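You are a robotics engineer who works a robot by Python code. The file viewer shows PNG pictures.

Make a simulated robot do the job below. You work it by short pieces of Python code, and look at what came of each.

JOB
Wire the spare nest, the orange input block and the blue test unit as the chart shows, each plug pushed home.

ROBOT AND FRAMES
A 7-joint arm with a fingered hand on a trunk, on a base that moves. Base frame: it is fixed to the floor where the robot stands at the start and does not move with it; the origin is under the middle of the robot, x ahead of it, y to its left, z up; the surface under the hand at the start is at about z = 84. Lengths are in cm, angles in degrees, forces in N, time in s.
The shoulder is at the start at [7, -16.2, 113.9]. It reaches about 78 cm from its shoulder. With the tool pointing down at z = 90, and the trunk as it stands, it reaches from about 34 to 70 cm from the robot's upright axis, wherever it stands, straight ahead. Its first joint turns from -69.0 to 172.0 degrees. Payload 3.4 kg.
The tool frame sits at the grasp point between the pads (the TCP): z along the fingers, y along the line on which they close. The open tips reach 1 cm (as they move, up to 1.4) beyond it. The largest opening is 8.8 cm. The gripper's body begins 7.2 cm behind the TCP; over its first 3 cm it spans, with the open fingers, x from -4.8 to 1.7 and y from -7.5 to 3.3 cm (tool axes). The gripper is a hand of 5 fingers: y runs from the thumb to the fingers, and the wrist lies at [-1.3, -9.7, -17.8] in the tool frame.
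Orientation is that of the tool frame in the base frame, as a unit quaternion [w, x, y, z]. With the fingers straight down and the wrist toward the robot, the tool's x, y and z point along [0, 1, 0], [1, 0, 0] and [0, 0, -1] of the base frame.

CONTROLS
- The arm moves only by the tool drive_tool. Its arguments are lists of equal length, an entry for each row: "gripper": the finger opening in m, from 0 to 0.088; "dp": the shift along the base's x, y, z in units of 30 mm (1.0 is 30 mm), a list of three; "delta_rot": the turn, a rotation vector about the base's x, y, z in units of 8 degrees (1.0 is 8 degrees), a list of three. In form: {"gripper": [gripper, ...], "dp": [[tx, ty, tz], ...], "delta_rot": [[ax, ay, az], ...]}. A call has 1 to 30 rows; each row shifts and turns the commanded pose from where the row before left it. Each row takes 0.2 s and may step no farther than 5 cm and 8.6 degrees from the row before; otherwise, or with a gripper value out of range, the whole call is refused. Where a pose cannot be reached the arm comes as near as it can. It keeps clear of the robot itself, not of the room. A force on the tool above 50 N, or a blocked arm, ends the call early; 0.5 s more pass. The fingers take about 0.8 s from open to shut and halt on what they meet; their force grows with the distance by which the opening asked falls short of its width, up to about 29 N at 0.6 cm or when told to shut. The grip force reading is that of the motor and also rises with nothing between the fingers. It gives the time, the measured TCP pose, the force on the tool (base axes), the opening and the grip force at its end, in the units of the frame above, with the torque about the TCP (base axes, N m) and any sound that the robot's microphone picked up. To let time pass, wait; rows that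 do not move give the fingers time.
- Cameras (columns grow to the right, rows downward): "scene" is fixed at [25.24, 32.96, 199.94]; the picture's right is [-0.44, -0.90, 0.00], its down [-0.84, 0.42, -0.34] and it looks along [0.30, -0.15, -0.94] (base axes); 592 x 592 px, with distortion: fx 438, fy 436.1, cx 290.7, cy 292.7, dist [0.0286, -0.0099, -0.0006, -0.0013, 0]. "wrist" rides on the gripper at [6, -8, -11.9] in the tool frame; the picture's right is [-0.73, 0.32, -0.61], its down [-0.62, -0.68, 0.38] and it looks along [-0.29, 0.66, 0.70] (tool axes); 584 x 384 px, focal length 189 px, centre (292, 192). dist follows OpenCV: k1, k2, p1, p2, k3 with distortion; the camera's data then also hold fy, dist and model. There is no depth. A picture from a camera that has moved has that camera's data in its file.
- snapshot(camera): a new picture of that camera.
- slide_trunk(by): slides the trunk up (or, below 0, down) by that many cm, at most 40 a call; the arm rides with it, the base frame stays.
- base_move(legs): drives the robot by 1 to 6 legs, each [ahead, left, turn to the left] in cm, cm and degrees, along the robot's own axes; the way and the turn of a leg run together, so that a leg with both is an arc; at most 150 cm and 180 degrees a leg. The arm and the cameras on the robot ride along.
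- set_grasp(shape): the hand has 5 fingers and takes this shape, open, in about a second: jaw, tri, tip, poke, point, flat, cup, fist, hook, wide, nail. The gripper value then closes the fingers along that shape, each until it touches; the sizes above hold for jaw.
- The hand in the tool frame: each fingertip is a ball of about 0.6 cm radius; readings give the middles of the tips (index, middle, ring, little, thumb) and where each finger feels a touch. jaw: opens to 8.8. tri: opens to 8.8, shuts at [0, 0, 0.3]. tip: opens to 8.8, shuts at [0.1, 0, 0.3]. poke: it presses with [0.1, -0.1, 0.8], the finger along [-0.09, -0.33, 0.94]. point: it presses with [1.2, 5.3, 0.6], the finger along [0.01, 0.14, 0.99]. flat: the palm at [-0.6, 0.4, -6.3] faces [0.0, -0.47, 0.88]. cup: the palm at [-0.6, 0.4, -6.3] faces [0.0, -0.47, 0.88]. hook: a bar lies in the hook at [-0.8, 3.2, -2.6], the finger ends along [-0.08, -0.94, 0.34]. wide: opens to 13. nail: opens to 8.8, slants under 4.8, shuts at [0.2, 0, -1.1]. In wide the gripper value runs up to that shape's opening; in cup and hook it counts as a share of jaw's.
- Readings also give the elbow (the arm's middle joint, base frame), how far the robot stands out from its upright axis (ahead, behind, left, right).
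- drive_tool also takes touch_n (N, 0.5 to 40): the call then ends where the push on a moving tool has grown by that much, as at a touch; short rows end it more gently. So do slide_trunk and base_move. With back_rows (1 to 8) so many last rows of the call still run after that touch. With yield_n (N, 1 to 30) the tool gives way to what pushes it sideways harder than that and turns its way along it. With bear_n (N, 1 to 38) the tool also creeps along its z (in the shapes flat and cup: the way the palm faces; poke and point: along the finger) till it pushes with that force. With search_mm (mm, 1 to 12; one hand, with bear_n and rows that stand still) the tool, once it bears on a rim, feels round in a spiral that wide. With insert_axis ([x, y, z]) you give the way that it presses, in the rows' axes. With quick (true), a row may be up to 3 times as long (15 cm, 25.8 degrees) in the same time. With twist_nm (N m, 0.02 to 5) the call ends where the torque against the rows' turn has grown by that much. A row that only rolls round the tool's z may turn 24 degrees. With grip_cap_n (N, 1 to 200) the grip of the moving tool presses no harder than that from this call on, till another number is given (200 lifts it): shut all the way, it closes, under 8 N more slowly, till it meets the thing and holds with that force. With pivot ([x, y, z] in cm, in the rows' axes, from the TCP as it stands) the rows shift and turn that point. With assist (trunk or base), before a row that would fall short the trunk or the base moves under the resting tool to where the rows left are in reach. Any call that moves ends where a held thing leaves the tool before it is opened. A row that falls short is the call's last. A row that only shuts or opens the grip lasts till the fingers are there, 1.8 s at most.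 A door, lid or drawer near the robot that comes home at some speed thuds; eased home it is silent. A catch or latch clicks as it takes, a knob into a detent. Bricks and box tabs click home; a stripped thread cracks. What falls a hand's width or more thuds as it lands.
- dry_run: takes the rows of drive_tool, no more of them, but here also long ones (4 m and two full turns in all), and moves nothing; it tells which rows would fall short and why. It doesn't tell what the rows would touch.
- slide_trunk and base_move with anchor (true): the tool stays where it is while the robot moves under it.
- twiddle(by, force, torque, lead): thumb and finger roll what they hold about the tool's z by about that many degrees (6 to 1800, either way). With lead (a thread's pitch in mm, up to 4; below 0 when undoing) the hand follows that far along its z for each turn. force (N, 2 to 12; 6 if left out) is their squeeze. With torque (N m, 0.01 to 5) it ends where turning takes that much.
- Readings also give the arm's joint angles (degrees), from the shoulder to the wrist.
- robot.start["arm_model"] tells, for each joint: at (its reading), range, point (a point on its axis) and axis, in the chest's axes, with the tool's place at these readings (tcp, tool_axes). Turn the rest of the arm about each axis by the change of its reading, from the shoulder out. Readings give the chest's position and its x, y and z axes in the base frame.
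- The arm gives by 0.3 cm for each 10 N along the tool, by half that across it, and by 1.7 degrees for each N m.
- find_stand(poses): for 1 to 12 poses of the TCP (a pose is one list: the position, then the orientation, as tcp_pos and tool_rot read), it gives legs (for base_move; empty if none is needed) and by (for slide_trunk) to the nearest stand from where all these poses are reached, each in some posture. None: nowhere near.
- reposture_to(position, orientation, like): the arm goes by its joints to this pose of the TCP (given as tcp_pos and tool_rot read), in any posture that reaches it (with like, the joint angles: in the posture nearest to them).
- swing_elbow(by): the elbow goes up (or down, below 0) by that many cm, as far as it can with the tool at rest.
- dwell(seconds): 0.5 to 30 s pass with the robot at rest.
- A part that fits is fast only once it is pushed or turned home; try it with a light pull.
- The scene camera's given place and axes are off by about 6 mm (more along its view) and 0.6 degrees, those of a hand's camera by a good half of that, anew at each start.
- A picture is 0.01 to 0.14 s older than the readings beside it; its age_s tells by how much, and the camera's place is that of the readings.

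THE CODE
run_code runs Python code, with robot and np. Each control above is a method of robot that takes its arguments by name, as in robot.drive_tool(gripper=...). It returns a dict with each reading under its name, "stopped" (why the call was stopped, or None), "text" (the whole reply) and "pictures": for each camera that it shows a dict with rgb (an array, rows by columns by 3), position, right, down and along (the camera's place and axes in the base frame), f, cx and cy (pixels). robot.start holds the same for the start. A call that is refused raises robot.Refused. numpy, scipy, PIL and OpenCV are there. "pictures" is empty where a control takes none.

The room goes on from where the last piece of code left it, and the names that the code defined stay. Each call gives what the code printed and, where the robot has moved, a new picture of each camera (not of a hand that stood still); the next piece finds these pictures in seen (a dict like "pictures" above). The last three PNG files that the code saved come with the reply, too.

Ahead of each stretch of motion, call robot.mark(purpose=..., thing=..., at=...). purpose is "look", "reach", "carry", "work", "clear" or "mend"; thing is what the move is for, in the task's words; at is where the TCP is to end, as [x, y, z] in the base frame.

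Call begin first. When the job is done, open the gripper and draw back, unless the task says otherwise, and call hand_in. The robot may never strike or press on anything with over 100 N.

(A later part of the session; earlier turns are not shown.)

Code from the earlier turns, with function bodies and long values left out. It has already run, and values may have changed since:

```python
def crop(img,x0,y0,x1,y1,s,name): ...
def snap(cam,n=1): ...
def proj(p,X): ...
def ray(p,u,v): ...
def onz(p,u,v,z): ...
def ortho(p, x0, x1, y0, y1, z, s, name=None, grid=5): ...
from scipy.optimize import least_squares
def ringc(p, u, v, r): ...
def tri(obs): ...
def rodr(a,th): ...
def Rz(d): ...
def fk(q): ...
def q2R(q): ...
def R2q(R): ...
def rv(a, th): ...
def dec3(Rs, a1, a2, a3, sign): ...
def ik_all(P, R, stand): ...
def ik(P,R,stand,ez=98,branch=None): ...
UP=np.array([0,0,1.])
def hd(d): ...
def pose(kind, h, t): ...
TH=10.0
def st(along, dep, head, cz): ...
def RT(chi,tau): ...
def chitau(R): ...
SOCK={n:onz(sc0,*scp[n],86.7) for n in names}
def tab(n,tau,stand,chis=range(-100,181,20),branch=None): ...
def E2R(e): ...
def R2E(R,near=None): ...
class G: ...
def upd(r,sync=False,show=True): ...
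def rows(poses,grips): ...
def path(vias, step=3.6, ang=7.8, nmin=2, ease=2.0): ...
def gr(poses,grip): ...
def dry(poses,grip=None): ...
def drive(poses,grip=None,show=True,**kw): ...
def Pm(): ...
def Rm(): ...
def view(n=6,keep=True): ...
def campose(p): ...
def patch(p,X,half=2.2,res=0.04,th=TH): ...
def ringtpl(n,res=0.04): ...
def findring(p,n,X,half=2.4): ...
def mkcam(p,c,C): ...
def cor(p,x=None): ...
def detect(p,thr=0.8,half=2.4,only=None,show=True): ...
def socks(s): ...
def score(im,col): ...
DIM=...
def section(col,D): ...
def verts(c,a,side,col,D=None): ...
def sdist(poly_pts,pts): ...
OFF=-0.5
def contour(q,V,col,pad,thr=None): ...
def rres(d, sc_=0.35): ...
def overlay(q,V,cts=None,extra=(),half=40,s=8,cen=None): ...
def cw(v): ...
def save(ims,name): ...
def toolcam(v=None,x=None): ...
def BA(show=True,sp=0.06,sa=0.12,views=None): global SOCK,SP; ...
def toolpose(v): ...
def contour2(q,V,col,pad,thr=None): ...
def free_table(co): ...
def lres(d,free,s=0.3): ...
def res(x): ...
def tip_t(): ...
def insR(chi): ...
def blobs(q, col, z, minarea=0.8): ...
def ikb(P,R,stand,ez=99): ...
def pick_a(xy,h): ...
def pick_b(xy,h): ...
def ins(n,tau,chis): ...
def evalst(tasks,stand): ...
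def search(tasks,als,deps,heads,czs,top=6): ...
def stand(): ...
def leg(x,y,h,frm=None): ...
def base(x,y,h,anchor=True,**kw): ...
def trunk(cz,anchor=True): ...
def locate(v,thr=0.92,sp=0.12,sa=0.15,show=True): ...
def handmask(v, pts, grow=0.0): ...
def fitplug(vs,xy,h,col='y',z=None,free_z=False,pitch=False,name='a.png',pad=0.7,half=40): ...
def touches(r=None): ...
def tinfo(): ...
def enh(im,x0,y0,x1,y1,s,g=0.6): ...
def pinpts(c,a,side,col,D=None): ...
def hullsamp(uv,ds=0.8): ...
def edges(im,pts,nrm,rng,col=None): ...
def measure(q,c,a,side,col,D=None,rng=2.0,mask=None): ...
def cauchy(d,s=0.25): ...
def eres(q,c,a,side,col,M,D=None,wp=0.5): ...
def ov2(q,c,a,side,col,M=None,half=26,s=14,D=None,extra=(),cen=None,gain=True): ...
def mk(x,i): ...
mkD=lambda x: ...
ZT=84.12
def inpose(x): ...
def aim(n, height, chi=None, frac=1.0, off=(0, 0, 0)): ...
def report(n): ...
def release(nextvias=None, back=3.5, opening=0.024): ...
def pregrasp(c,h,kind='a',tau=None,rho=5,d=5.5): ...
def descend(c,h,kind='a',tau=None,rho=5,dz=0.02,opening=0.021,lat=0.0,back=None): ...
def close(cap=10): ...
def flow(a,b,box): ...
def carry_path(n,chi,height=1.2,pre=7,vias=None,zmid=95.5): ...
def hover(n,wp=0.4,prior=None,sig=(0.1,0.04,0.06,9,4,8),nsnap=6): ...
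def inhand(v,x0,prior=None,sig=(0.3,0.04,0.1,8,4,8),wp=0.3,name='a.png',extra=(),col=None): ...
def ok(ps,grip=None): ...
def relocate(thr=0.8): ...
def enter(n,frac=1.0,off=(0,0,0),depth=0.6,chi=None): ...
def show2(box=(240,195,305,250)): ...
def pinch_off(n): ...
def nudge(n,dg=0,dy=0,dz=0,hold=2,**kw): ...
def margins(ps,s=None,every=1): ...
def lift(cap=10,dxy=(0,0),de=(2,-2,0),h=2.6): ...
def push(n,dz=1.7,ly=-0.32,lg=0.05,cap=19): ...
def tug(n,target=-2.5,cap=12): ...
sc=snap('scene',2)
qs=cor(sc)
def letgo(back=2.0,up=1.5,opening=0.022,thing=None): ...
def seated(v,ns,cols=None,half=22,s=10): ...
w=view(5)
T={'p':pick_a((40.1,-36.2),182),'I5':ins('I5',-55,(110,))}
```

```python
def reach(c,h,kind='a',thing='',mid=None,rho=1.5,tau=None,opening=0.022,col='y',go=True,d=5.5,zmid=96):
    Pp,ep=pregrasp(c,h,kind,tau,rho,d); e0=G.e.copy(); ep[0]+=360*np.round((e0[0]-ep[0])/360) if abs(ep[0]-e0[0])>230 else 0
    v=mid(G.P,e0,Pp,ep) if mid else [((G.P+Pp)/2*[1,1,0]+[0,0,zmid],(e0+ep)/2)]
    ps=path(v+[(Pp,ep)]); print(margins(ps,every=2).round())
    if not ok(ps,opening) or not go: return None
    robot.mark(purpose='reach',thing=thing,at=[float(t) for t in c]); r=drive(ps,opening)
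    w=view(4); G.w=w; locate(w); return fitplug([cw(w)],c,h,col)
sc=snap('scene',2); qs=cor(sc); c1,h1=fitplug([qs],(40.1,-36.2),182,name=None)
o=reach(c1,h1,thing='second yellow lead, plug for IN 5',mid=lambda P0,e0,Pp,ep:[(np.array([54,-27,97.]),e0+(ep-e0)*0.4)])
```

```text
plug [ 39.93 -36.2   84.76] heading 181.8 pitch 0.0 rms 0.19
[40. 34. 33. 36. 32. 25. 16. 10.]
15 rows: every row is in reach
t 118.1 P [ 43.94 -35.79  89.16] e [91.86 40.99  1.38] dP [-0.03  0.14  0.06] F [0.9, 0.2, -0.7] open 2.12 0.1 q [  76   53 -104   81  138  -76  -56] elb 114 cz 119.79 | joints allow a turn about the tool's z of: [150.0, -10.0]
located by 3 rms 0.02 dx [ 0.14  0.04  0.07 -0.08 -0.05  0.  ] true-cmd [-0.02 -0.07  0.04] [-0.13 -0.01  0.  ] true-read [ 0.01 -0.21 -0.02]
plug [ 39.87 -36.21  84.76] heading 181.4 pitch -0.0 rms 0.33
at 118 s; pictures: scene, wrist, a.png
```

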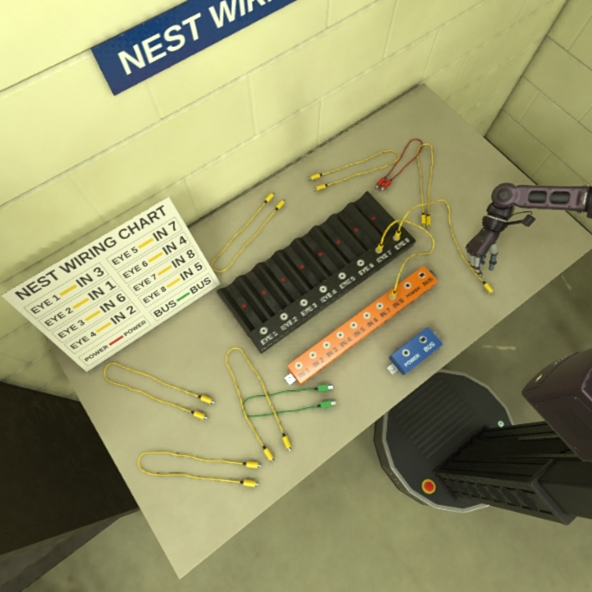

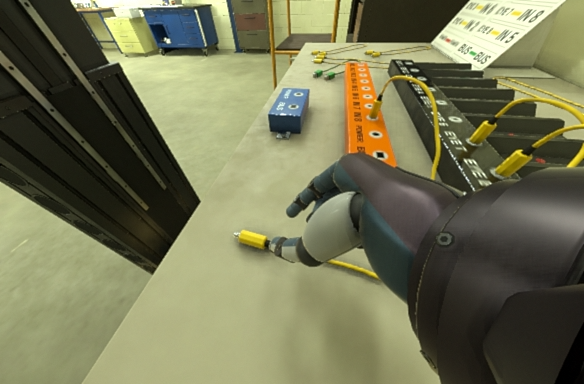

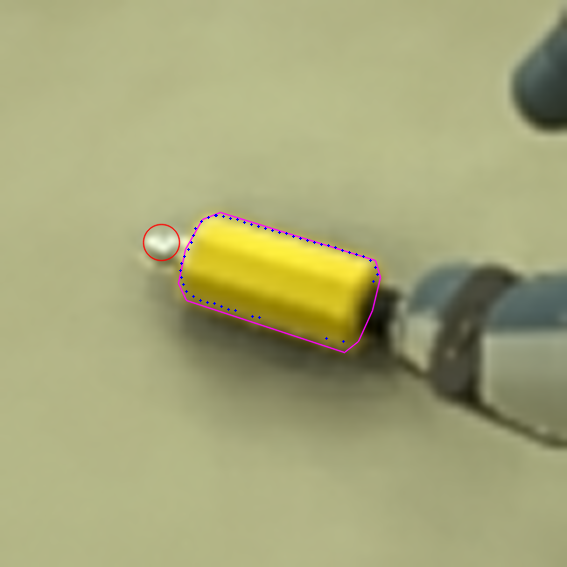

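```python
def close(cap=9,settle=True):
    F=G.r['wrist_force'][2]; t=G.r.get('touch'); P1=G.P.copy(); pre=[]
    if settle and t is None and F<1.0:
        dz=np.clip(Pm()[2]-(ZT+0.83),0.06,0.25); print('settle',dz); P1=P1-[0,0,dz]; pre=[(P1,G.R),(P1,G.R)]
    r=drive(pre+[(P1,G.R)],[G.grip]*len(pre)+[0.0],grip_cap_n=cap); tinfo()
    c,h,Pg,R=G.pick; R=Rm(); a=R.T@hd(h); G.a=a
    pitch=np.degrees(np.arctan2(a[2],a[0]))
    G.w=view(2,keep=False); mid=(G.w['tips'][0]+G.w['tips'][4])/2
    al=(R.T@(c-Pm())-mid)@a
    G.x,G.c,G.a,G.side,_=inhand(G.w,[al,0,0.05,pitch,-3,5],sig=(0.2,0.04,0.15,1.0,4,8),wp=0.0); G.x0=G.x.copy()
    return abs(G.x[2])<0.13 and r['finger_force']>2
c1,h1=o
descend(c1,h1,rho=1.0,dz=-0.05)
if close():
    robot.mark(purpose='carry',thing='second yellow lead, plug to IN 5',at=(SOCK['I5']+[0,0,1.8]).tolist())
    print(lift(dxy=(0.1,0.4),de=(0,-3,0)))
```

```text
target [ 40.31 -36.17  84.9 ]
t 120.0 P [ 40.43 -36.    85.03] e [91.7  40.72  0.96] dP [0.09 0.1  0.17] F [0.8, 0.2, 2.6] open 2.02 0.1 q [  69   55 -104   86  136  -69  -59] elb 112 cz 119.8 | touch: [[-0.45, 1.68, 0.93], -, -, -, -] / joints allow a turn about the tool's z of: [170.0, -20.0]
 idx [0.02 1.6  0.39] touch [-0.45  1.68  0.93] rel [-0.47  0.08  0.54] down 0.72; thumb [ 0.   -1.85  0.35] []
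t 121.4 P [ 40.35 -36.08  85.02] e [91.7  40.72  0.96] dP [0.01 0.02 0.16] F [0.9, 0.4, 2.6] open 0.91 9.2 q [  69   55 -104   86  136  -69  -59] elb 112 cz 119.98 | mean force: [0.38, 0.16, 2.96] / touch: [[0.09, 0.55, 0.43], -, -, -, [0.0, -0.86, 0.43]] / joints allow a turn about the tool's z of: [170.0, -20.0]
 idx [0.09 0.97 0.25] touch [0.09 0.55 0.43] rel [ 0.   -0.42  0.18] down 0.13; thumb [ 0.12 -1.35  0.21] touch [ 0.   -0.86  0.43] rel [-0.12  0.49  0.22] down 0.25; []
in hand [ 0.2  -0.01  0.08 40.64 -2.28 -1.97] sd [0.96 0.74] cost 0.17 n 60 tip [ 1.99 -0.26  1.95]
t 122.9 P [ 40.48 -35.76  87.49] e [91.72 38.08  1.11] dP [ 0.04 -0.06  0.03] F [-0.4, -0.4, -0.1] open 0.93 4.8 q [  74   58 -106   92  135  -67  -56] elb 114 cz 120.01 | touch: [[-0.02, 0.67, 0.38], -, -, -, [-0.06, -0.81, 0.25]] / joints allow a turn about the tool's z of: [170.0, -20.0]
 idx [0.12 0.88 0.42] touch [-0.02  0.67  0.38] rel [-0.14 -0.21 -0.04] down 0.05; thumb [ 0.04 -1.32  0.22] touch [-0.06 -0.81  0.25] rel [-0.1   0.51  0.03] down 0.10; []
in hand [ 0.09  0.02 -0.03 41.17 -3.26  6.96] sd [1.75 1.29] cost 0.20 n 58 tip [ 1.94 -0.3   1.9 ]
True
at 123 s; pictures: scene, wrist, a.png
```

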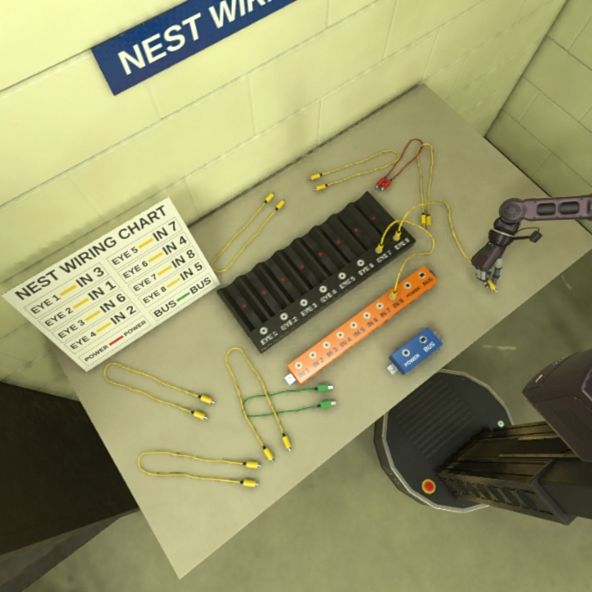

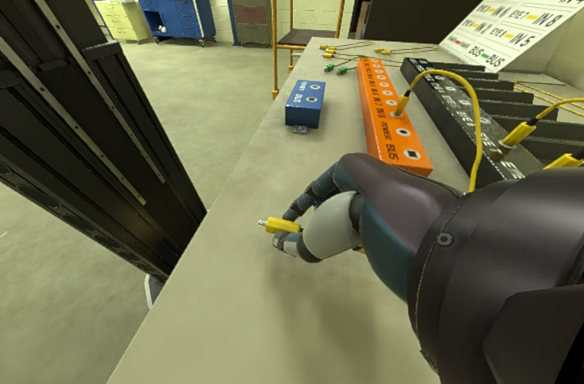

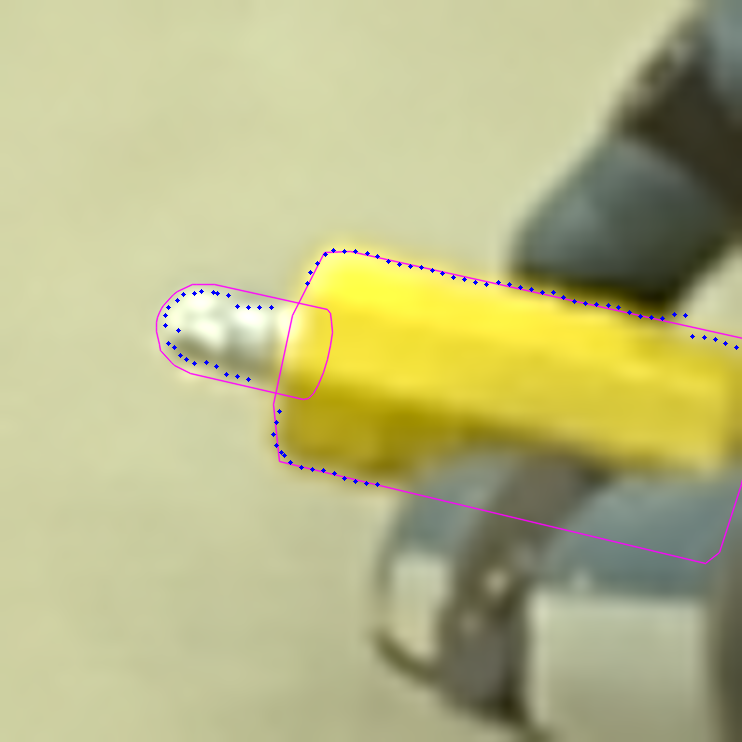

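```python
ps=carry_path('I5',108,pre=6,vias=lambda P0,e0,Ph,ei:[(np.array([48,-26,98.5]),e0+(ei-e0)*0.42),(np.array([52,-8,101.]),e0+(ei-e0)*0.8)])
print(margins(ps,every=2).round())
if ok(ps):
    r=drive(ps,0.0); tinfo(); hover('I5')
```

```text
[20. 25. 31. 31. 29. 31. 34. 35. 32.]
18 rows: every row is in reach
t 127.0 P [46.36  3.77 91.09] e [108.07 -54.91  -3.35] dP [-0.05 -0.08 -0.01] F [0.2, -1.6, 0.4] open 1.0 4.4 q [ 64   9 -98 102   1 -46   9] elb 106 cz 119.9 | touch: [[-0.08, 0.56, 0.41], -, -, -, [0.01, -0.84, 0.36]] / joints allow a turn about the tool's z of: [80.0, -110.0]
 idx [0.17 0.89 0.38] touch [-0.08  0.56  0.41] rel [-0.25 -0.33  0.03] down -0.17; thumb [ 0.07 -1.3   0.16] touch [ 0.01 -0.84  0.36] rel [-0.06  0.46  0.2 ] down 0.04; []
located by 4 rms 0.03 dx [-0.01 -0.   -0.08  0.11  0.   -0.05] true-cmd [-0.05 -0.05  0.04] [ 0.16 -0.   -0.22] true-read [0.   0.03 0.04]
in hand [ 0.14 -0.04  0.05 32.03 -1.03 18.16] sd [2.   1.19] cost 0.30 n 62 tip [ 2.2  -0.25  1.64]
in hand [ 0.14 -0.05  0.05 32.25 -0.82 17.96] sd [2.66 1.6 ] cost 0.31 n 61 tip [ 2.2  -0.25  1.65]
tip-socket [-0.23  0.03  1.16] lean [-3.74  1.35] camera z 92.6
at 127 s; pictures: scene, wrist, a.png
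```

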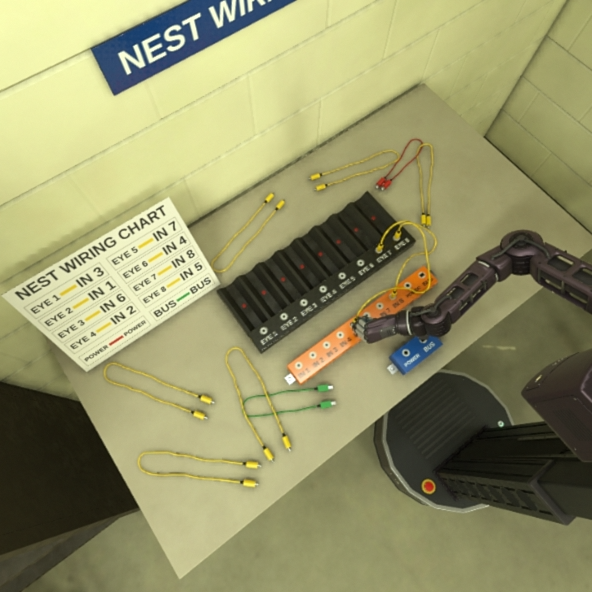

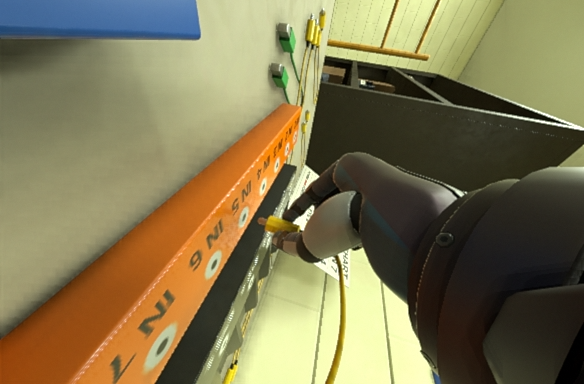

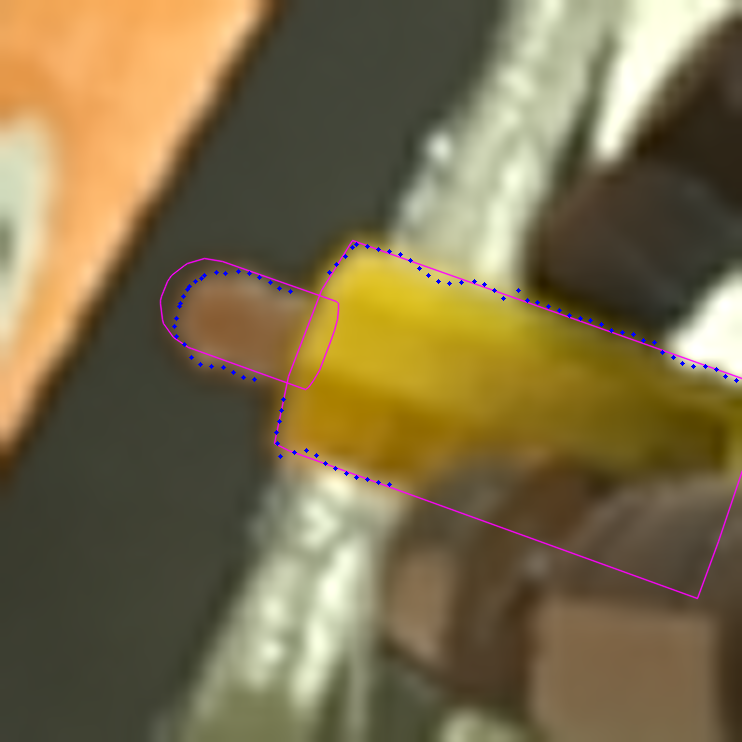

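```python
def refit(n,wp=1.0,sig=(0.1,0.04,0.06,7,4,8),x0=None):
    pr=G.x0.copy(); pr[3]+=-5 if pr[3]<90 else 5
    G.x,G.c,G.a,G.side,im=inhand(G.w,G.x if x0 is None else x0,prior=pr,sig=sig,wp=wp,extra=[G.Rt.T@(SOCK[n]-G.Pt)]); return report(n)
def push(n,dz=1.7,ly=-0.6,lg=0.0,cap=18):
    P1=G.P.copy(); y=hd(G.e[0]); g=hd(G.e[0]-90); sh=ly*y+lg*g; G.Pin=P1; G.sh=sh
    ks=[(0,0),(0.03,0.05),(0.2,0.25),(0.45,0.45),(0.7,0.62),(0.88,0.78),(1,0.9),(1,1),(1,1)]
    r=drive([(P1-[0,0,dz*k]+sh*l,G.R) for k,l in ks],0.0,grip_cap_n=cap); tinfo(); pinch_off(n)
    G.w2=view(2,keep=False); G.snap='snap' in r['text'] or 'click' in r['text']; return r
refit('I5')
G.thing='second yellow lead, plug into IN 5'
enter('I5',frac=0.8); pinch_off('I5'); save([enh(G.w2['rgb'],240,195,305,250,12,0.8)],'c.png')
if G.tipd[2]<-0.27: push('I5'); show2()
```

```text
in hand [ 0.14 -0.04  0.04 40.52  2.25 17.3 ] sd [1.04 0.68] cost 0.42 n 60 tip [ 1.99 -0.11  1.92]
tip-socket [0.06 0.29 1.18] lean [3.29 7.08] camera z 92.6
tip-socket [0.06 0.29 1.18] lean [3.29 7.08] camera z 92.6
t 129.6 P [46.5   3.86 89.7 ] e [107.95 -50.78   1.39] dP [0. 0. 0.] F [-0.2, 0.3, 0.0] open 1.0 4.7 q [  67    6 -100   99   10  -47    6] elb 107 cz 119.89 | touch: [[0.0, 0.67, 0.39], -, -, -, [-0.1, -0.9, 0.35]] / joints allow a turn about the tool's z of: [80.0, -100.0] / stopped in row 10: the force on the tool changed by as much as was asked; the commanded pose now lies on the row's line, as far along as the tool got
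STOPPED: stopped in row 10: the force on the tool changed by as much as was asked; the commanded pose now lies on the row's line, as far along as the tool got
 idx [0.1  1.01 0.39] touch [0.   0.67 0.39] rel [-0.1  -0.34  0.  ] down -0.09; thumb [ 0.   -1.19  0.17] touch [-0.1  -0.9   0.35] rel [-0.1   0.29  0.18] down 0.04; []
tip at [ 0.09  0.09 -0.23]
pinch-socket: g 0.06 y 0.18 z 2.31 force g -0.1 y 0.3 z 0.0
at 130 s; pictures: scene, wrist, a.png, c.png
```

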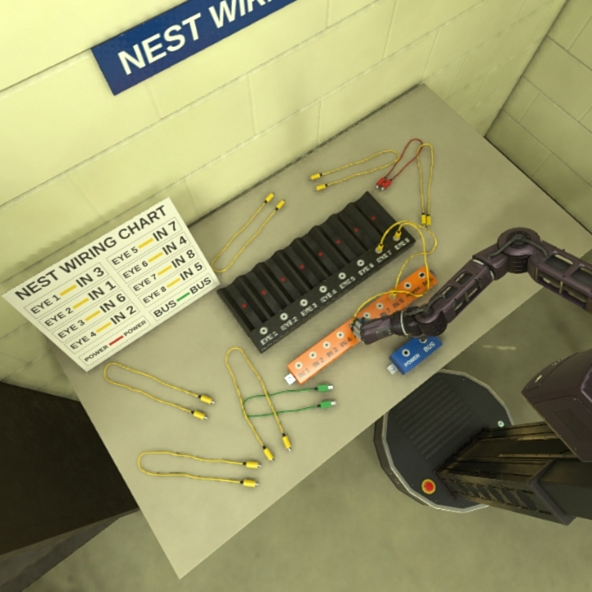

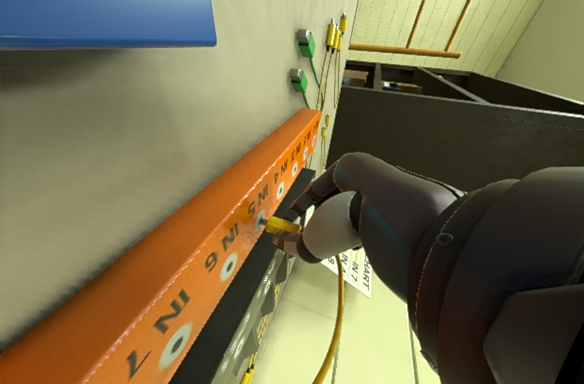

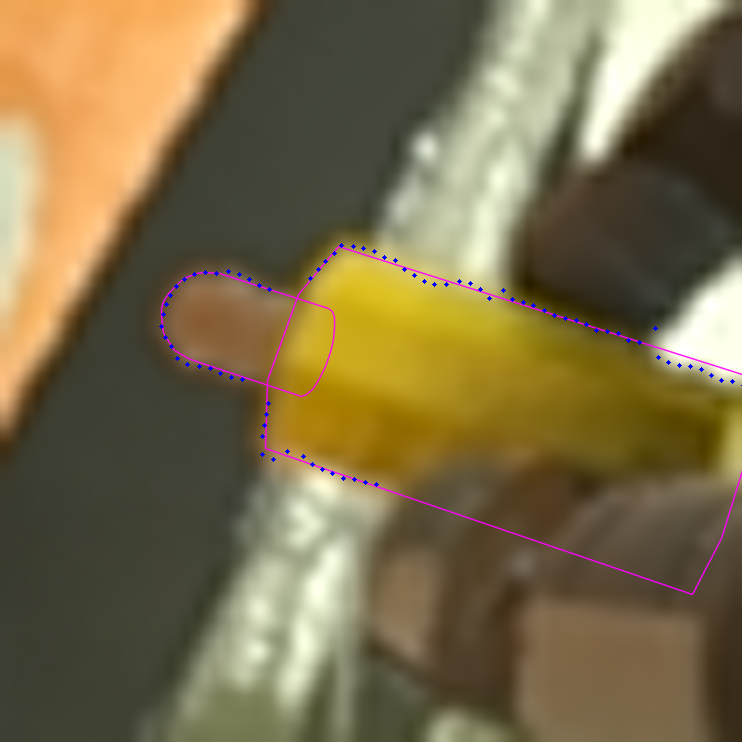

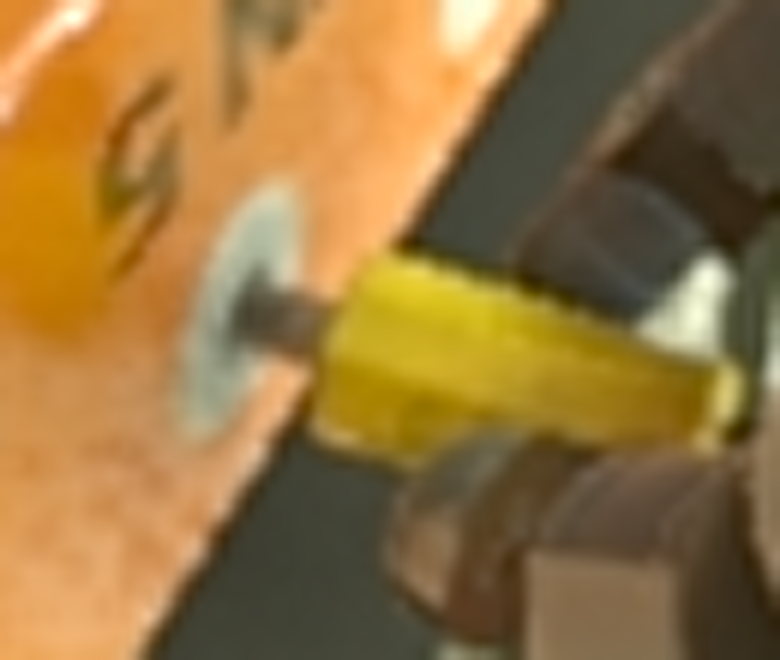

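```python
def push(n,dz=1.7,ly=-0.48,lg=0.0,cap=18):
    d=pinch_off(n); P1=G.P.copy(); y=hd(G.e[0]); g=hd(G.e[0]-90); nn=G.Rt@np.array([-np.sin(np.radians(G.x[3])),0,np.cos(np.radians(G.x[3]))])
    pre=-np.r_[(d+G.x[2]*nn)[:2],0]; pre=np.clip(pre,-.35,.35); sh=ly*y+lg*g; G.Pin=P1; G.sh=sh+pre
    ks=[(0,0,.6),(0.03,0.05,1),(0.2,0.25,1),(0.45,0.45,1),(0.7,0.62,1),(0.88,0.78,1),(1,0.9,1),(1,1,1),(1,1,1)]
    r=drive([(P1-[0,0,dz*k]+sh*l+pre*m,G.R) for k,l,m in ks],0.0,grip_cap_n=cap); tinfo(); pinch_off(n)
    G.w2=view(2,keep=False); G.snap='snap' in r['text'] or 'click' in r['text']; return r
push('I5'); show2()
```

```text
pinch-socket: g 0.06 y 0.18 z 2.31 force g -0.1 y 0.3 z 0.0
t 131.7 P [45.99  3.45 88.63] e [108.34 -50.93   1.1 ] dP [-0.61  0.25  0.63] F [-7.2, 2.5, 9.3] open 0.67 17.5 q [  65    8 -100   99    8  -46    6] elb 106 cz 119.82 | touch: [[-0.17, 0.65, 0.72], -, -, -, [-0.31, -0.56, 0.63]] / joints allow a turn about the tool's z of: [80.0, -110.0]
 idx [0.13 0.7  0.36] touch [-0.17  0.65  0.72] rel [-0.3  -0.05  0.36] down -0.01; thumb [ 0.07 -0.51  0.01] touch [-0.31 -0.56  0.63] rel [-0.38 -0.05  0.62] down 0.09; []
pinch-socket: g -0.65 y 0.14 z 1.26 force g -6.0 y 4.6 z 9.3
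at 132 s; pictures: scene, wrist, b.png
```

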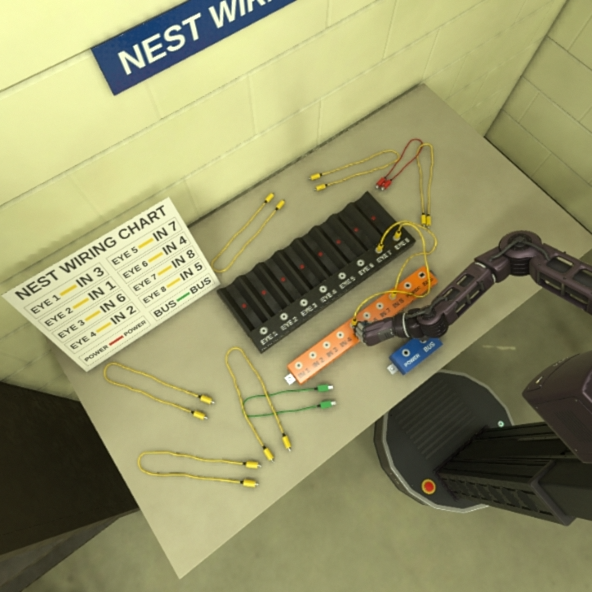

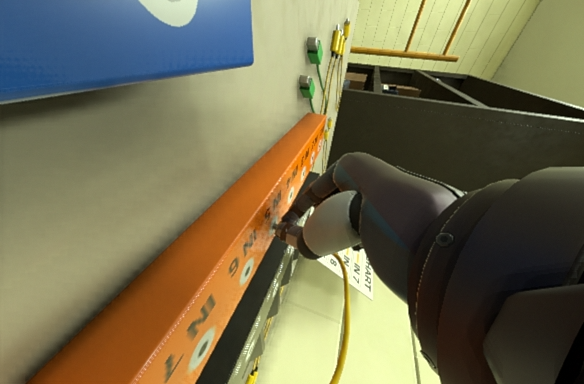

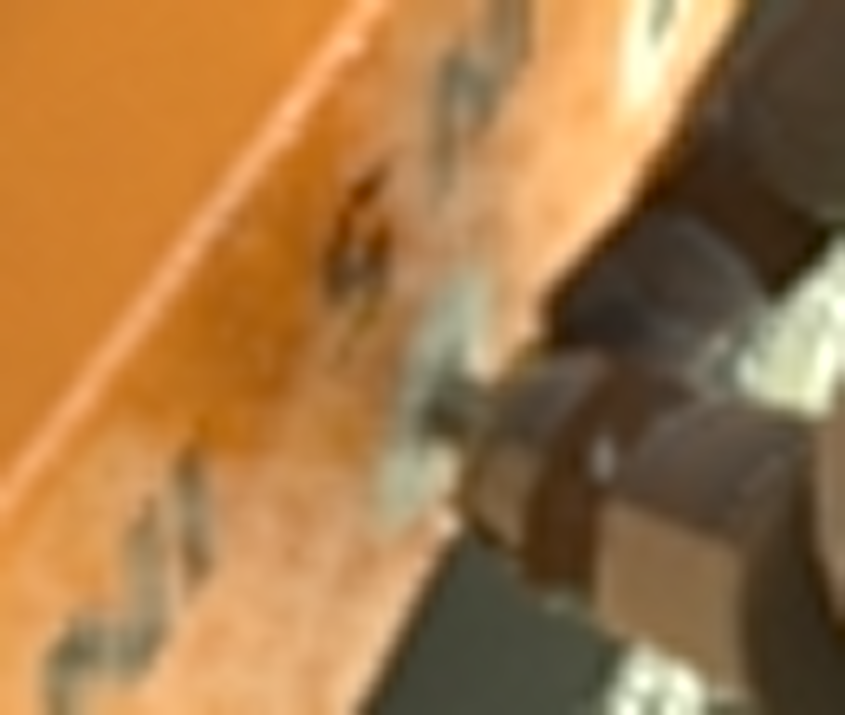

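```python
w=view(4,keep=False); sc=snap('scene',3)
save([enh(w['rgb'],250,190,330,270,10,0.8)],'a.png'); crop(sc['rgb'],335,290,395,350,14,'b.png')
r=robot.dwell(seconds=0.5); upd(r); tinfo()
```

```text
t 132.2 P [45.99  3.45 88.63] e [108.34 -50.93   1.1 ] dP [-0.61  0.25  0.63] F [-7.4, 1.4, 9.1] open 0.67 18.4 q [  65    8 -100   99    8  -46    6] elb 106 cz 119.82 | mean force: [-7.32, 1.96, 9.47] / touch: [[-0.26, 0.58, 0.76], -, -, -, [-0.33, -0.59, 0.56]]
 idx [0.13 0.7  0.36] touch [-0.26  0.58  0.76] rel [-0.39 -0.12  0.4 ] down -0.05; thumb [ 0.07 -0.51  0.01] touch [-0.33 -0.59  0.56] rel [-0.4  -0.08  0.55] down 0.03; []
at 132 s; pictures: scene, wrist, a.png, b.png
```

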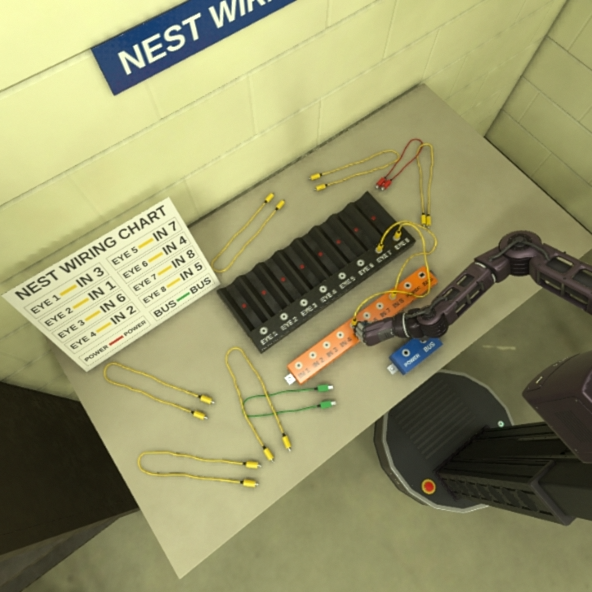

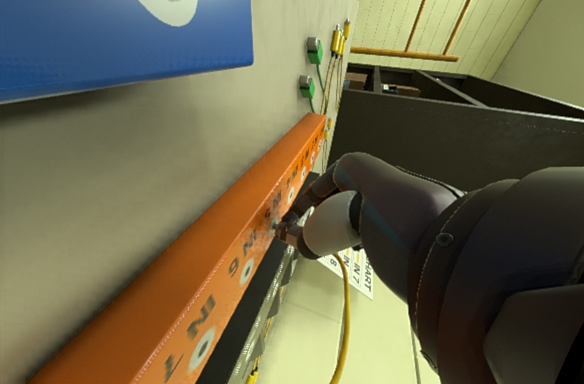

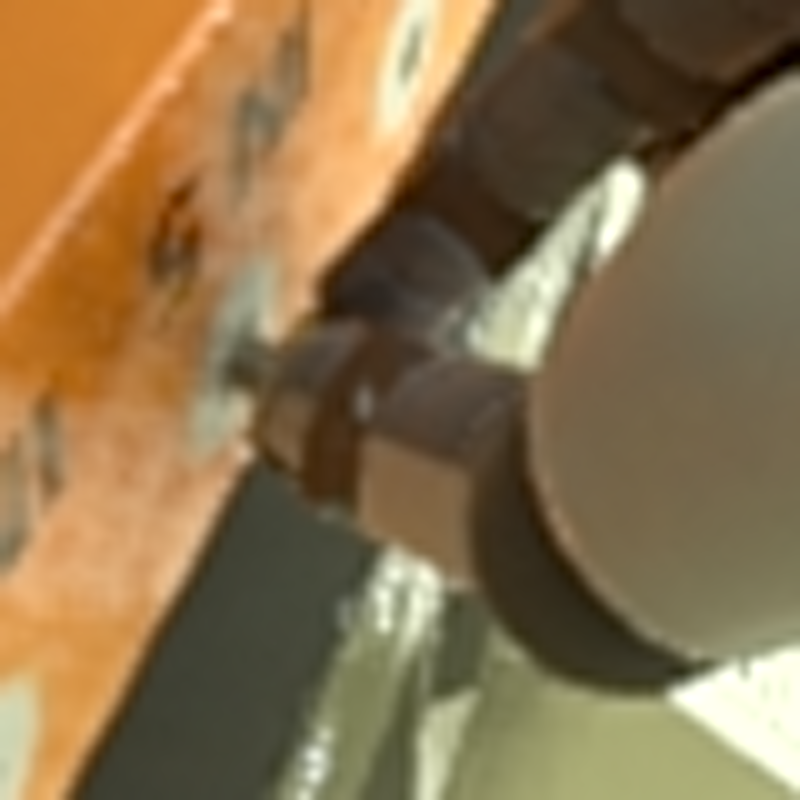

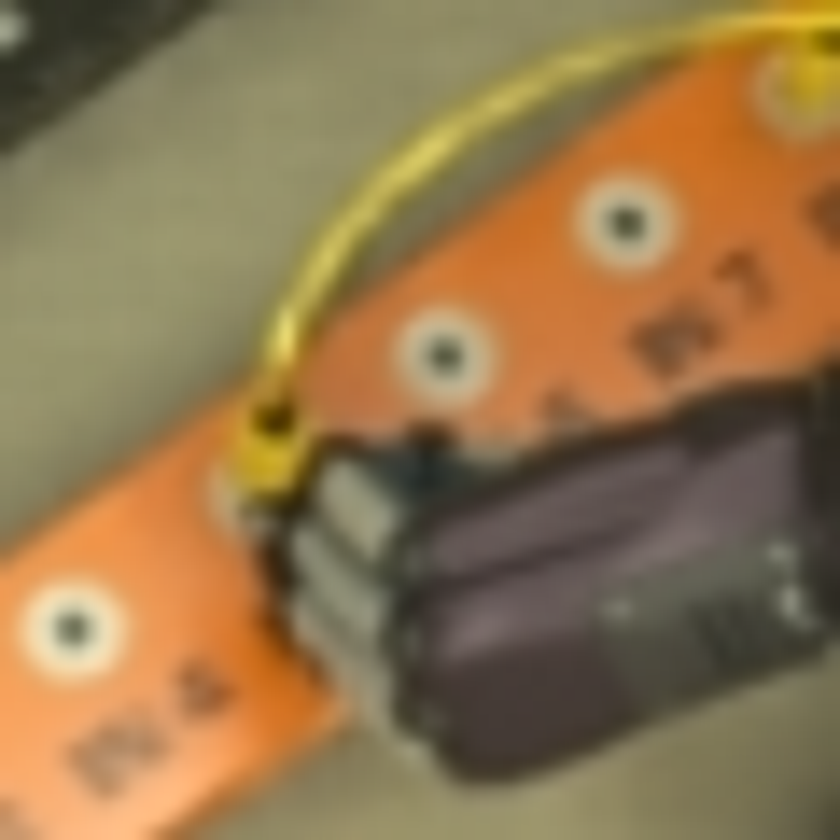

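```python
qs=cor(sc); u,v=335+272.5/14-.5,290+417.5/14-.5
for hgt in(3.3,3.6,3.9): X=onz(qs,u-OFF,v-OFF,SOCK['I5'][2]+hgt); d=X-SOCK['I5']; print(hgt,'g %.2f y %.2f'%(d@hd(18),d@hd(108)))
robot.mark(purpose='mend',thing='second yellow lead, plug into IN 5',at=(Pm()+[0,0,0.5]).tolist())
Pa=Pm()+[0,0,0.1]+0.1*hd(18); P1=G.P.copy()
r=drive([((P1+Pa)/2,G.R),(Pa,G.R),(Pa,G.R),(Pa+[0,0,0.2],G.R),(Pa+[0,0,0.4],G.R)],[0.0,0.0,0.019,0.019,0.019]); tinfo()
w=view(6); locate(w); G.w=w; sc=snap('scene',3)
save([enh(w['rgb'],250,190,330,270,10,0.8)],'a.png'); crop(sc['rgb'],335,290,395,350,14,'b.png')
```

```text
3.3 g 0.52 y -0.21
3.6 g 0.49 y -0.12
3.9 g 0.46 y -0.02
t 134.1 P [46.21  3.45 89.25] e [108.04 -50.72   1.43] dP [ 0.12 -0.03  0.12] F [1.0, -0.4, -0.4] open 2.02 0.1 q [  66    7 -100  100    9  -48    6] elb 107 cz 119.81 | joints allow a turn about the tool's z of: [80.0, -100.0]
 idx [0.   1.54 0.32] thumb [-0.01 -1.67  0.2 ] []
located by 2 rms 0.01 dx [-0.02  0.09 -0.01 -0.05  0.02  0.03] true-cmd [-0.07 -0.05  0.06] [-0.06  0.01 -0.13] true-read [-0.19 -0.02 -0.06]
at 134 s; pictures: scene, wrist, a.png, b.png
```

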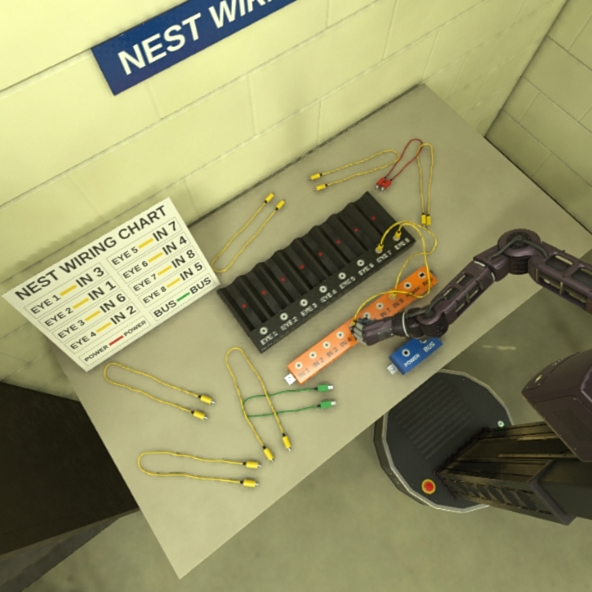

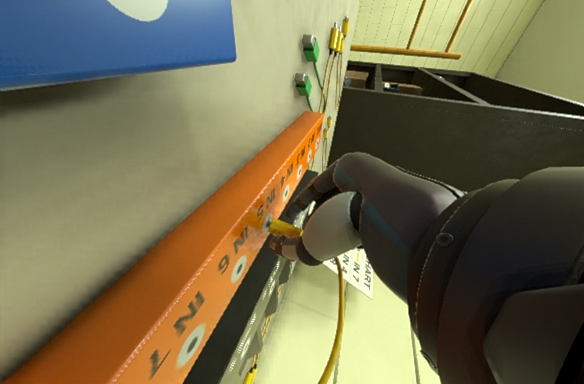

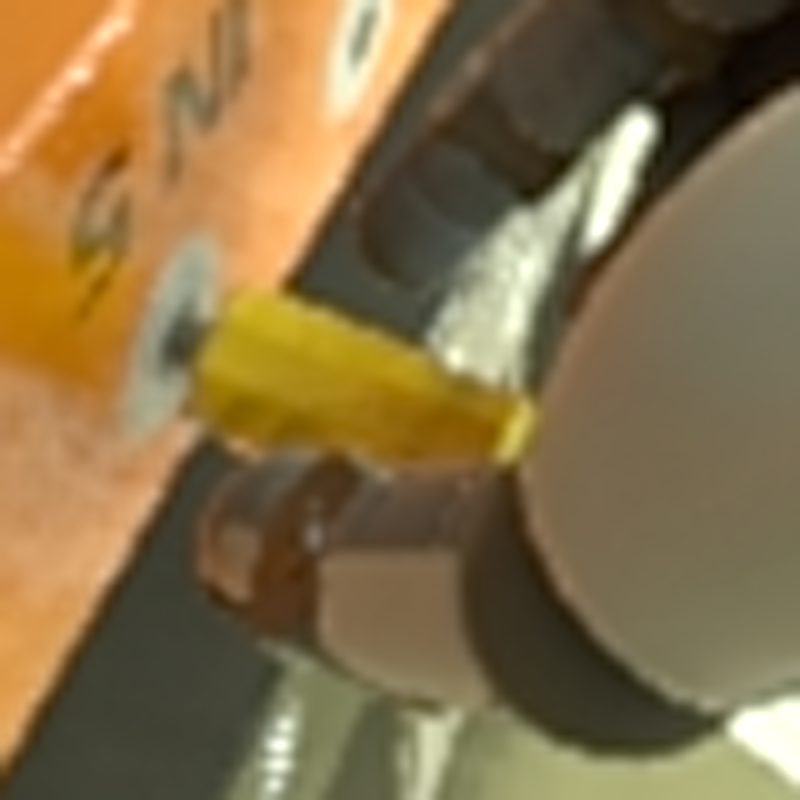

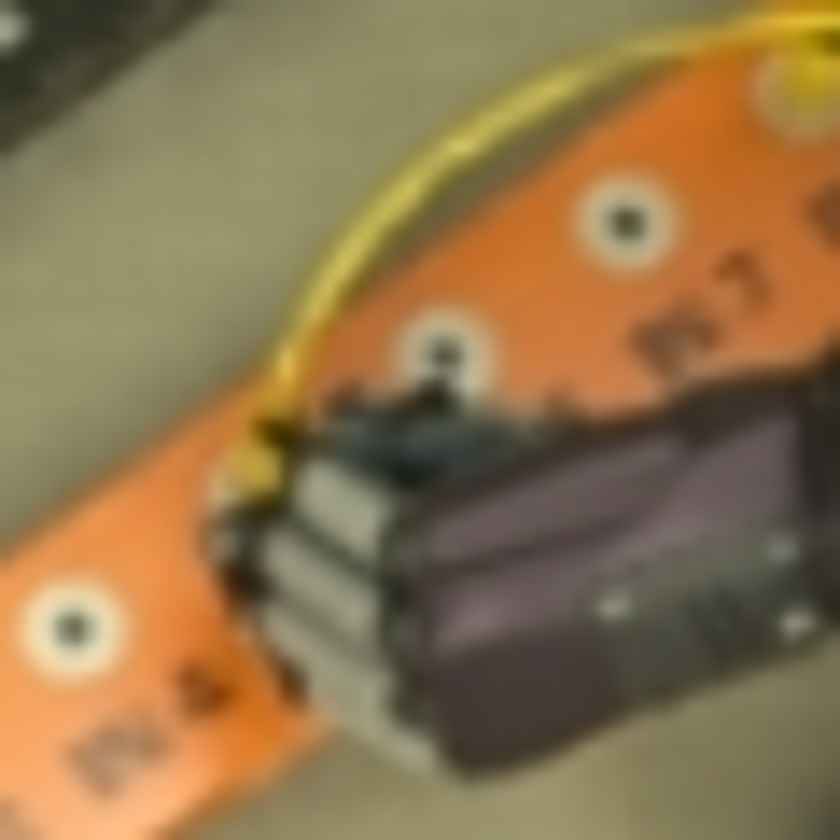

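```python
def standing(v,n,col='y',gap0=0.45,top=None,name='a.png'):
    # a plug standing in socket n: gap, lean (x,y), roll
    q=cw(v); D=DIM[col]; mask=lambda p:handmask(v,p,0.10)
    def mk(x):
        up=np.array([np.tan(np.radians(x[1])),np.tan(np.radians(x[2])),1.]); up/=np.linalg.norm(up)
        return SOCK[n]+np.r_[x[4:6],0]-[0,0,0.3]+up*(0.3+x[0]+D['L']/2),-up,hd(G.e[0]+x[3])
    x=np.array([gap0,0,0,0,0,0.]); pr=x.copy()
    for rng in(3,2.2,1.5,1.1):
        M=measure(q,*mk(x),col,None,rng,mask); s=0.25 if rng<2 else .8
        def f(x):
            c,a,sd=mk(x); o=[M[1]*cauchy(sdist(proj(q,verts(c,a,sd,col))+OFF,M[0]),s)/0.3,(x-pr)/[0.3,6,6,15,0.04,0.04]]
            if top is not None: o.append((proj(top[0],c-a*(D['L']/2+0.5))+OFF-top[1])/0.2)
            return np.concatenate(o)
        o=least_squares(f,x,x_scale=[1,30,30,30,1,1]); x=o.x
    print('gap %.2f lean x %.1f y %.1f roll %.1f'%tuple(x[:4]),x[4:],np.sqrt(np.diag(np.linalg.inv(o.jac.T@o.jac)))[:4])
    if name: save([ov2(q,*mk(x),col,M)],name)
    return x,mk(x)
xs,(cs_,as_,_)=standing(w,'I5',top=(cor(sc),np.array([335+275/14-.5,290+432/14-.5])))
xs2,_=standing(w,'I5',name=None)
```

```text
gap 0.36 lean x 5.3 y 0.3 roll 2.1 [-0.01  0.01] [0.02 0.71 0.79 5.43]
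gap 0.40 lean x 3.8 y -2.6 roll 4.8 [-0.03  0.01] [0.04 2.53 3.01 6.3 ]
at 134 s; pictures: a.png
```

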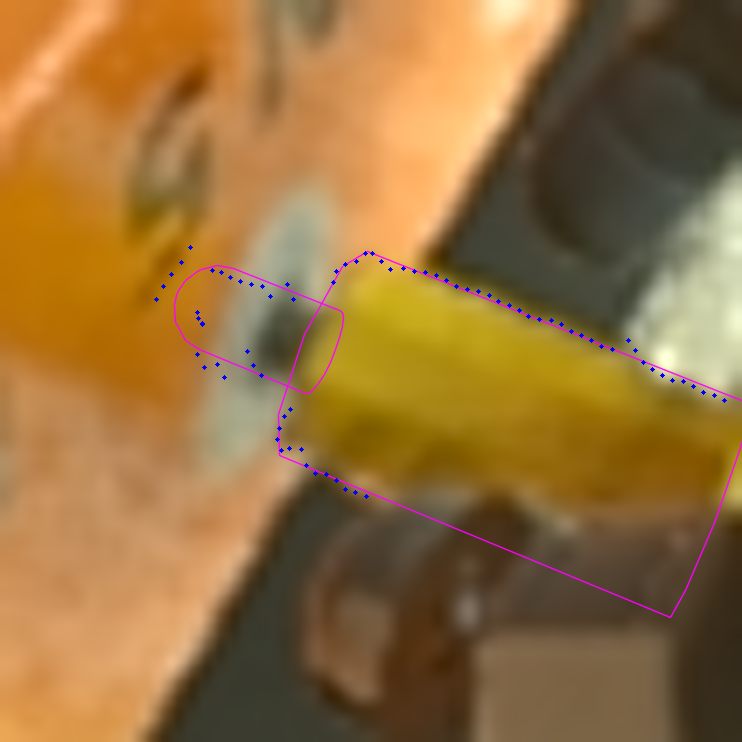

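```python
g=hd(G.e[0]-90); y=hd(G.e[0]); G.bias=G.Pt-Pm()
axis=SOCK['I5']+np.array([0.2,-0.03,2.15]); tgt=axis+0.08*g-G.Rt@np.array([0.04,-0.06,0.28])-(G.Pt-G.P); print(tgt-G.P)
P1=G.P.copy()
r=drive([((P1+tgt)/2,G.R),(tgt,G.R),(tgt,G.R),(tgt,G.R)],[0.019,0.019,0.019,0.0],grip_cap_n=13); tinfo(); d=pinch_off('I5')
G.w2=view(2,keep=False); show2()
```

```text
[0.75 0.27 0.38]
t 136.9 P [46.77  3.88 89.51] e [108.   -50.8    1.29] dP [-0.06  0.13 -0.  ] F [0.9, 0.6, 2.2] open 0.74 13.0 q [  67    7 -100   98   10  -47    5] elb 107 cz 119.82 | mean force: [0.09, -0.06, 0.48] / touch: [[0.06, 0.77, 0.31], -, -, -, [0.04, -0.71, 0.14]] / joints allow a turn about the tool's z of: [80.0, -100.0]
 idx [0.15 1.   0.4 ] touch [0.06 0.77 0.31] rel [-0.09 -0.23 -0.09] down -0.13; thumb [-0.02 -1.14  0.1 ] touch [ 0.04 -0.71  0.14] rel [0.06 0.43 0.04] down 0.08; []
pinch-socket: g 0.09 y 0.15 z 2.03 force g 0.1 y -0.1 z 0.5
at 137 s; pictures: scene, wrist, b.png
```

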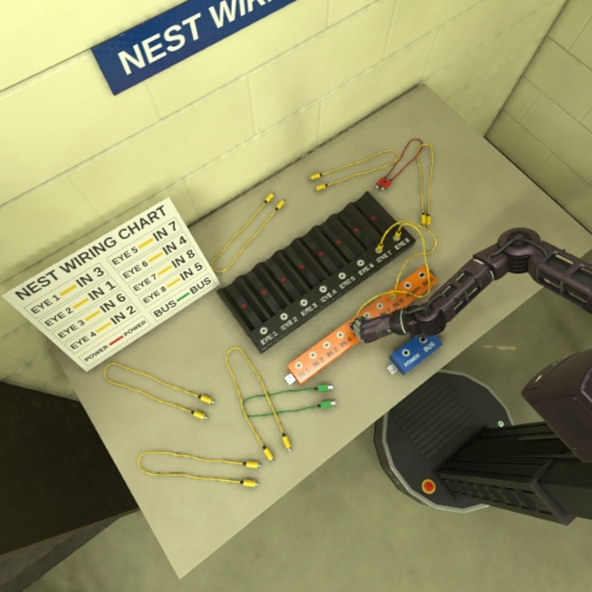

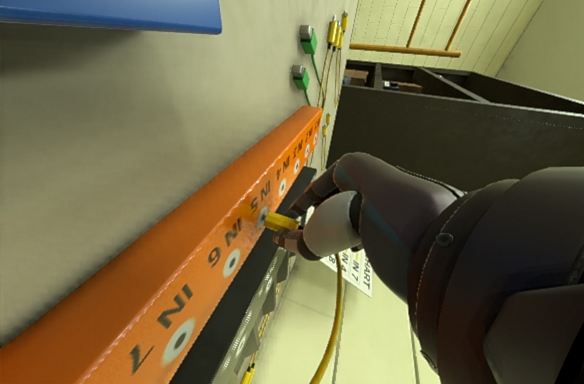

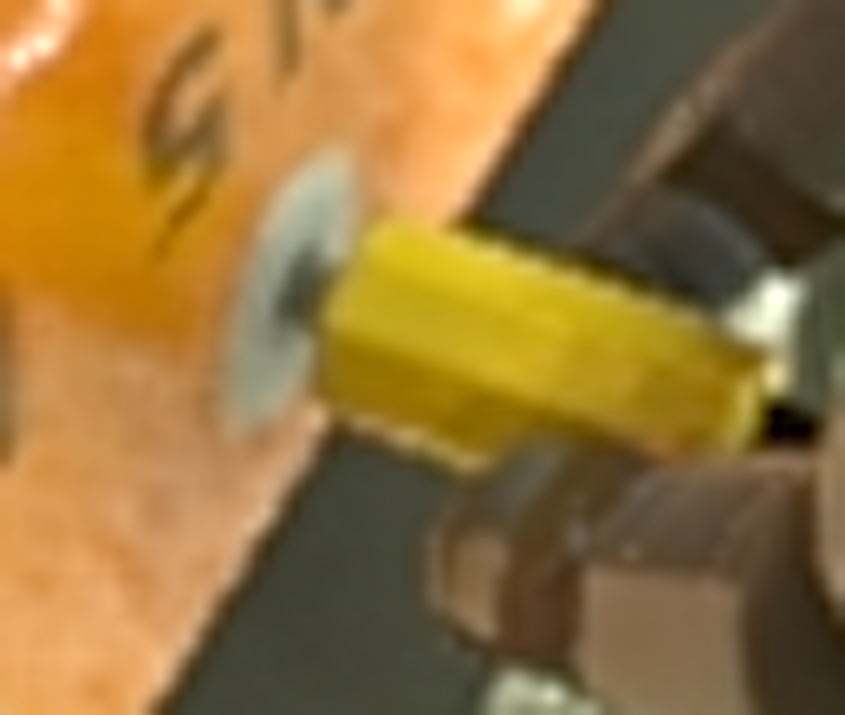

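```python
def push0(n,dz=1.7,ly=-0.6,lg=0.1,cap=13,ks=None):
    P1=G.P.copy(); y=hd(G.e[0]); g=hd(G.e[0]-90); sh=ly*y+lg*g
    ks=ks or [(0.03,0.1),(0.2,0.25),(0.45,0.45),(0.7,0.62),(0.88,0.78),(1,0.9),(1,1),(1,1)]
    r=drive([(P1-[0,0,dz*k]+sh*l,G.R) for k,l in ks],0.0,grip_cap_n=cap); tinfo(); pinch_off(n)
    G.w2=view(2,keep=False); G.snap='snap' in r['text'] or 'click' in r['text']; return r
robot.mark(purpose='work',thing='second yellow lead, plug into IN 5',at=(Pm()-[0,0,0.5]).tolist())
push0('I5',dz=1.35,ly=-0.5,lg=0.0); show2()
```

```text
t 138.8 P [46.79  3.76 88.84] e [108.02 -51.31   1.01] dP [-0.2   0.48  0.68] F [0.0, 4.5, 14.4] open 0.76 13.1 q [  65    7 -100   98    8  -45    5] elb 106 cz 119.85 | touch: [[0.13, 0.95, 0.32], -, -, -, [-0.02, -0.57, 0.06]] / joints allow a turn about the tool's z of: [80.0, -110.0] / heard: snap
 idx [-0.04  1.07  0.5 ] touch [0.13 0.95 0.32] rel [ 0.17 -0.12 -0.18] down 0.02; thumb [-0.21 -0.94  0.3 ] touch [-0.02 -0.57  0.06] rel [ 0.19  0.37 -0.24] down 0.00; []
pinch-socket: g 0.31 y 0.17 z 1.41 force g 1.4 y 4.3 z 14.4
at 139 s; pictures: scene, wrist, b.png
```

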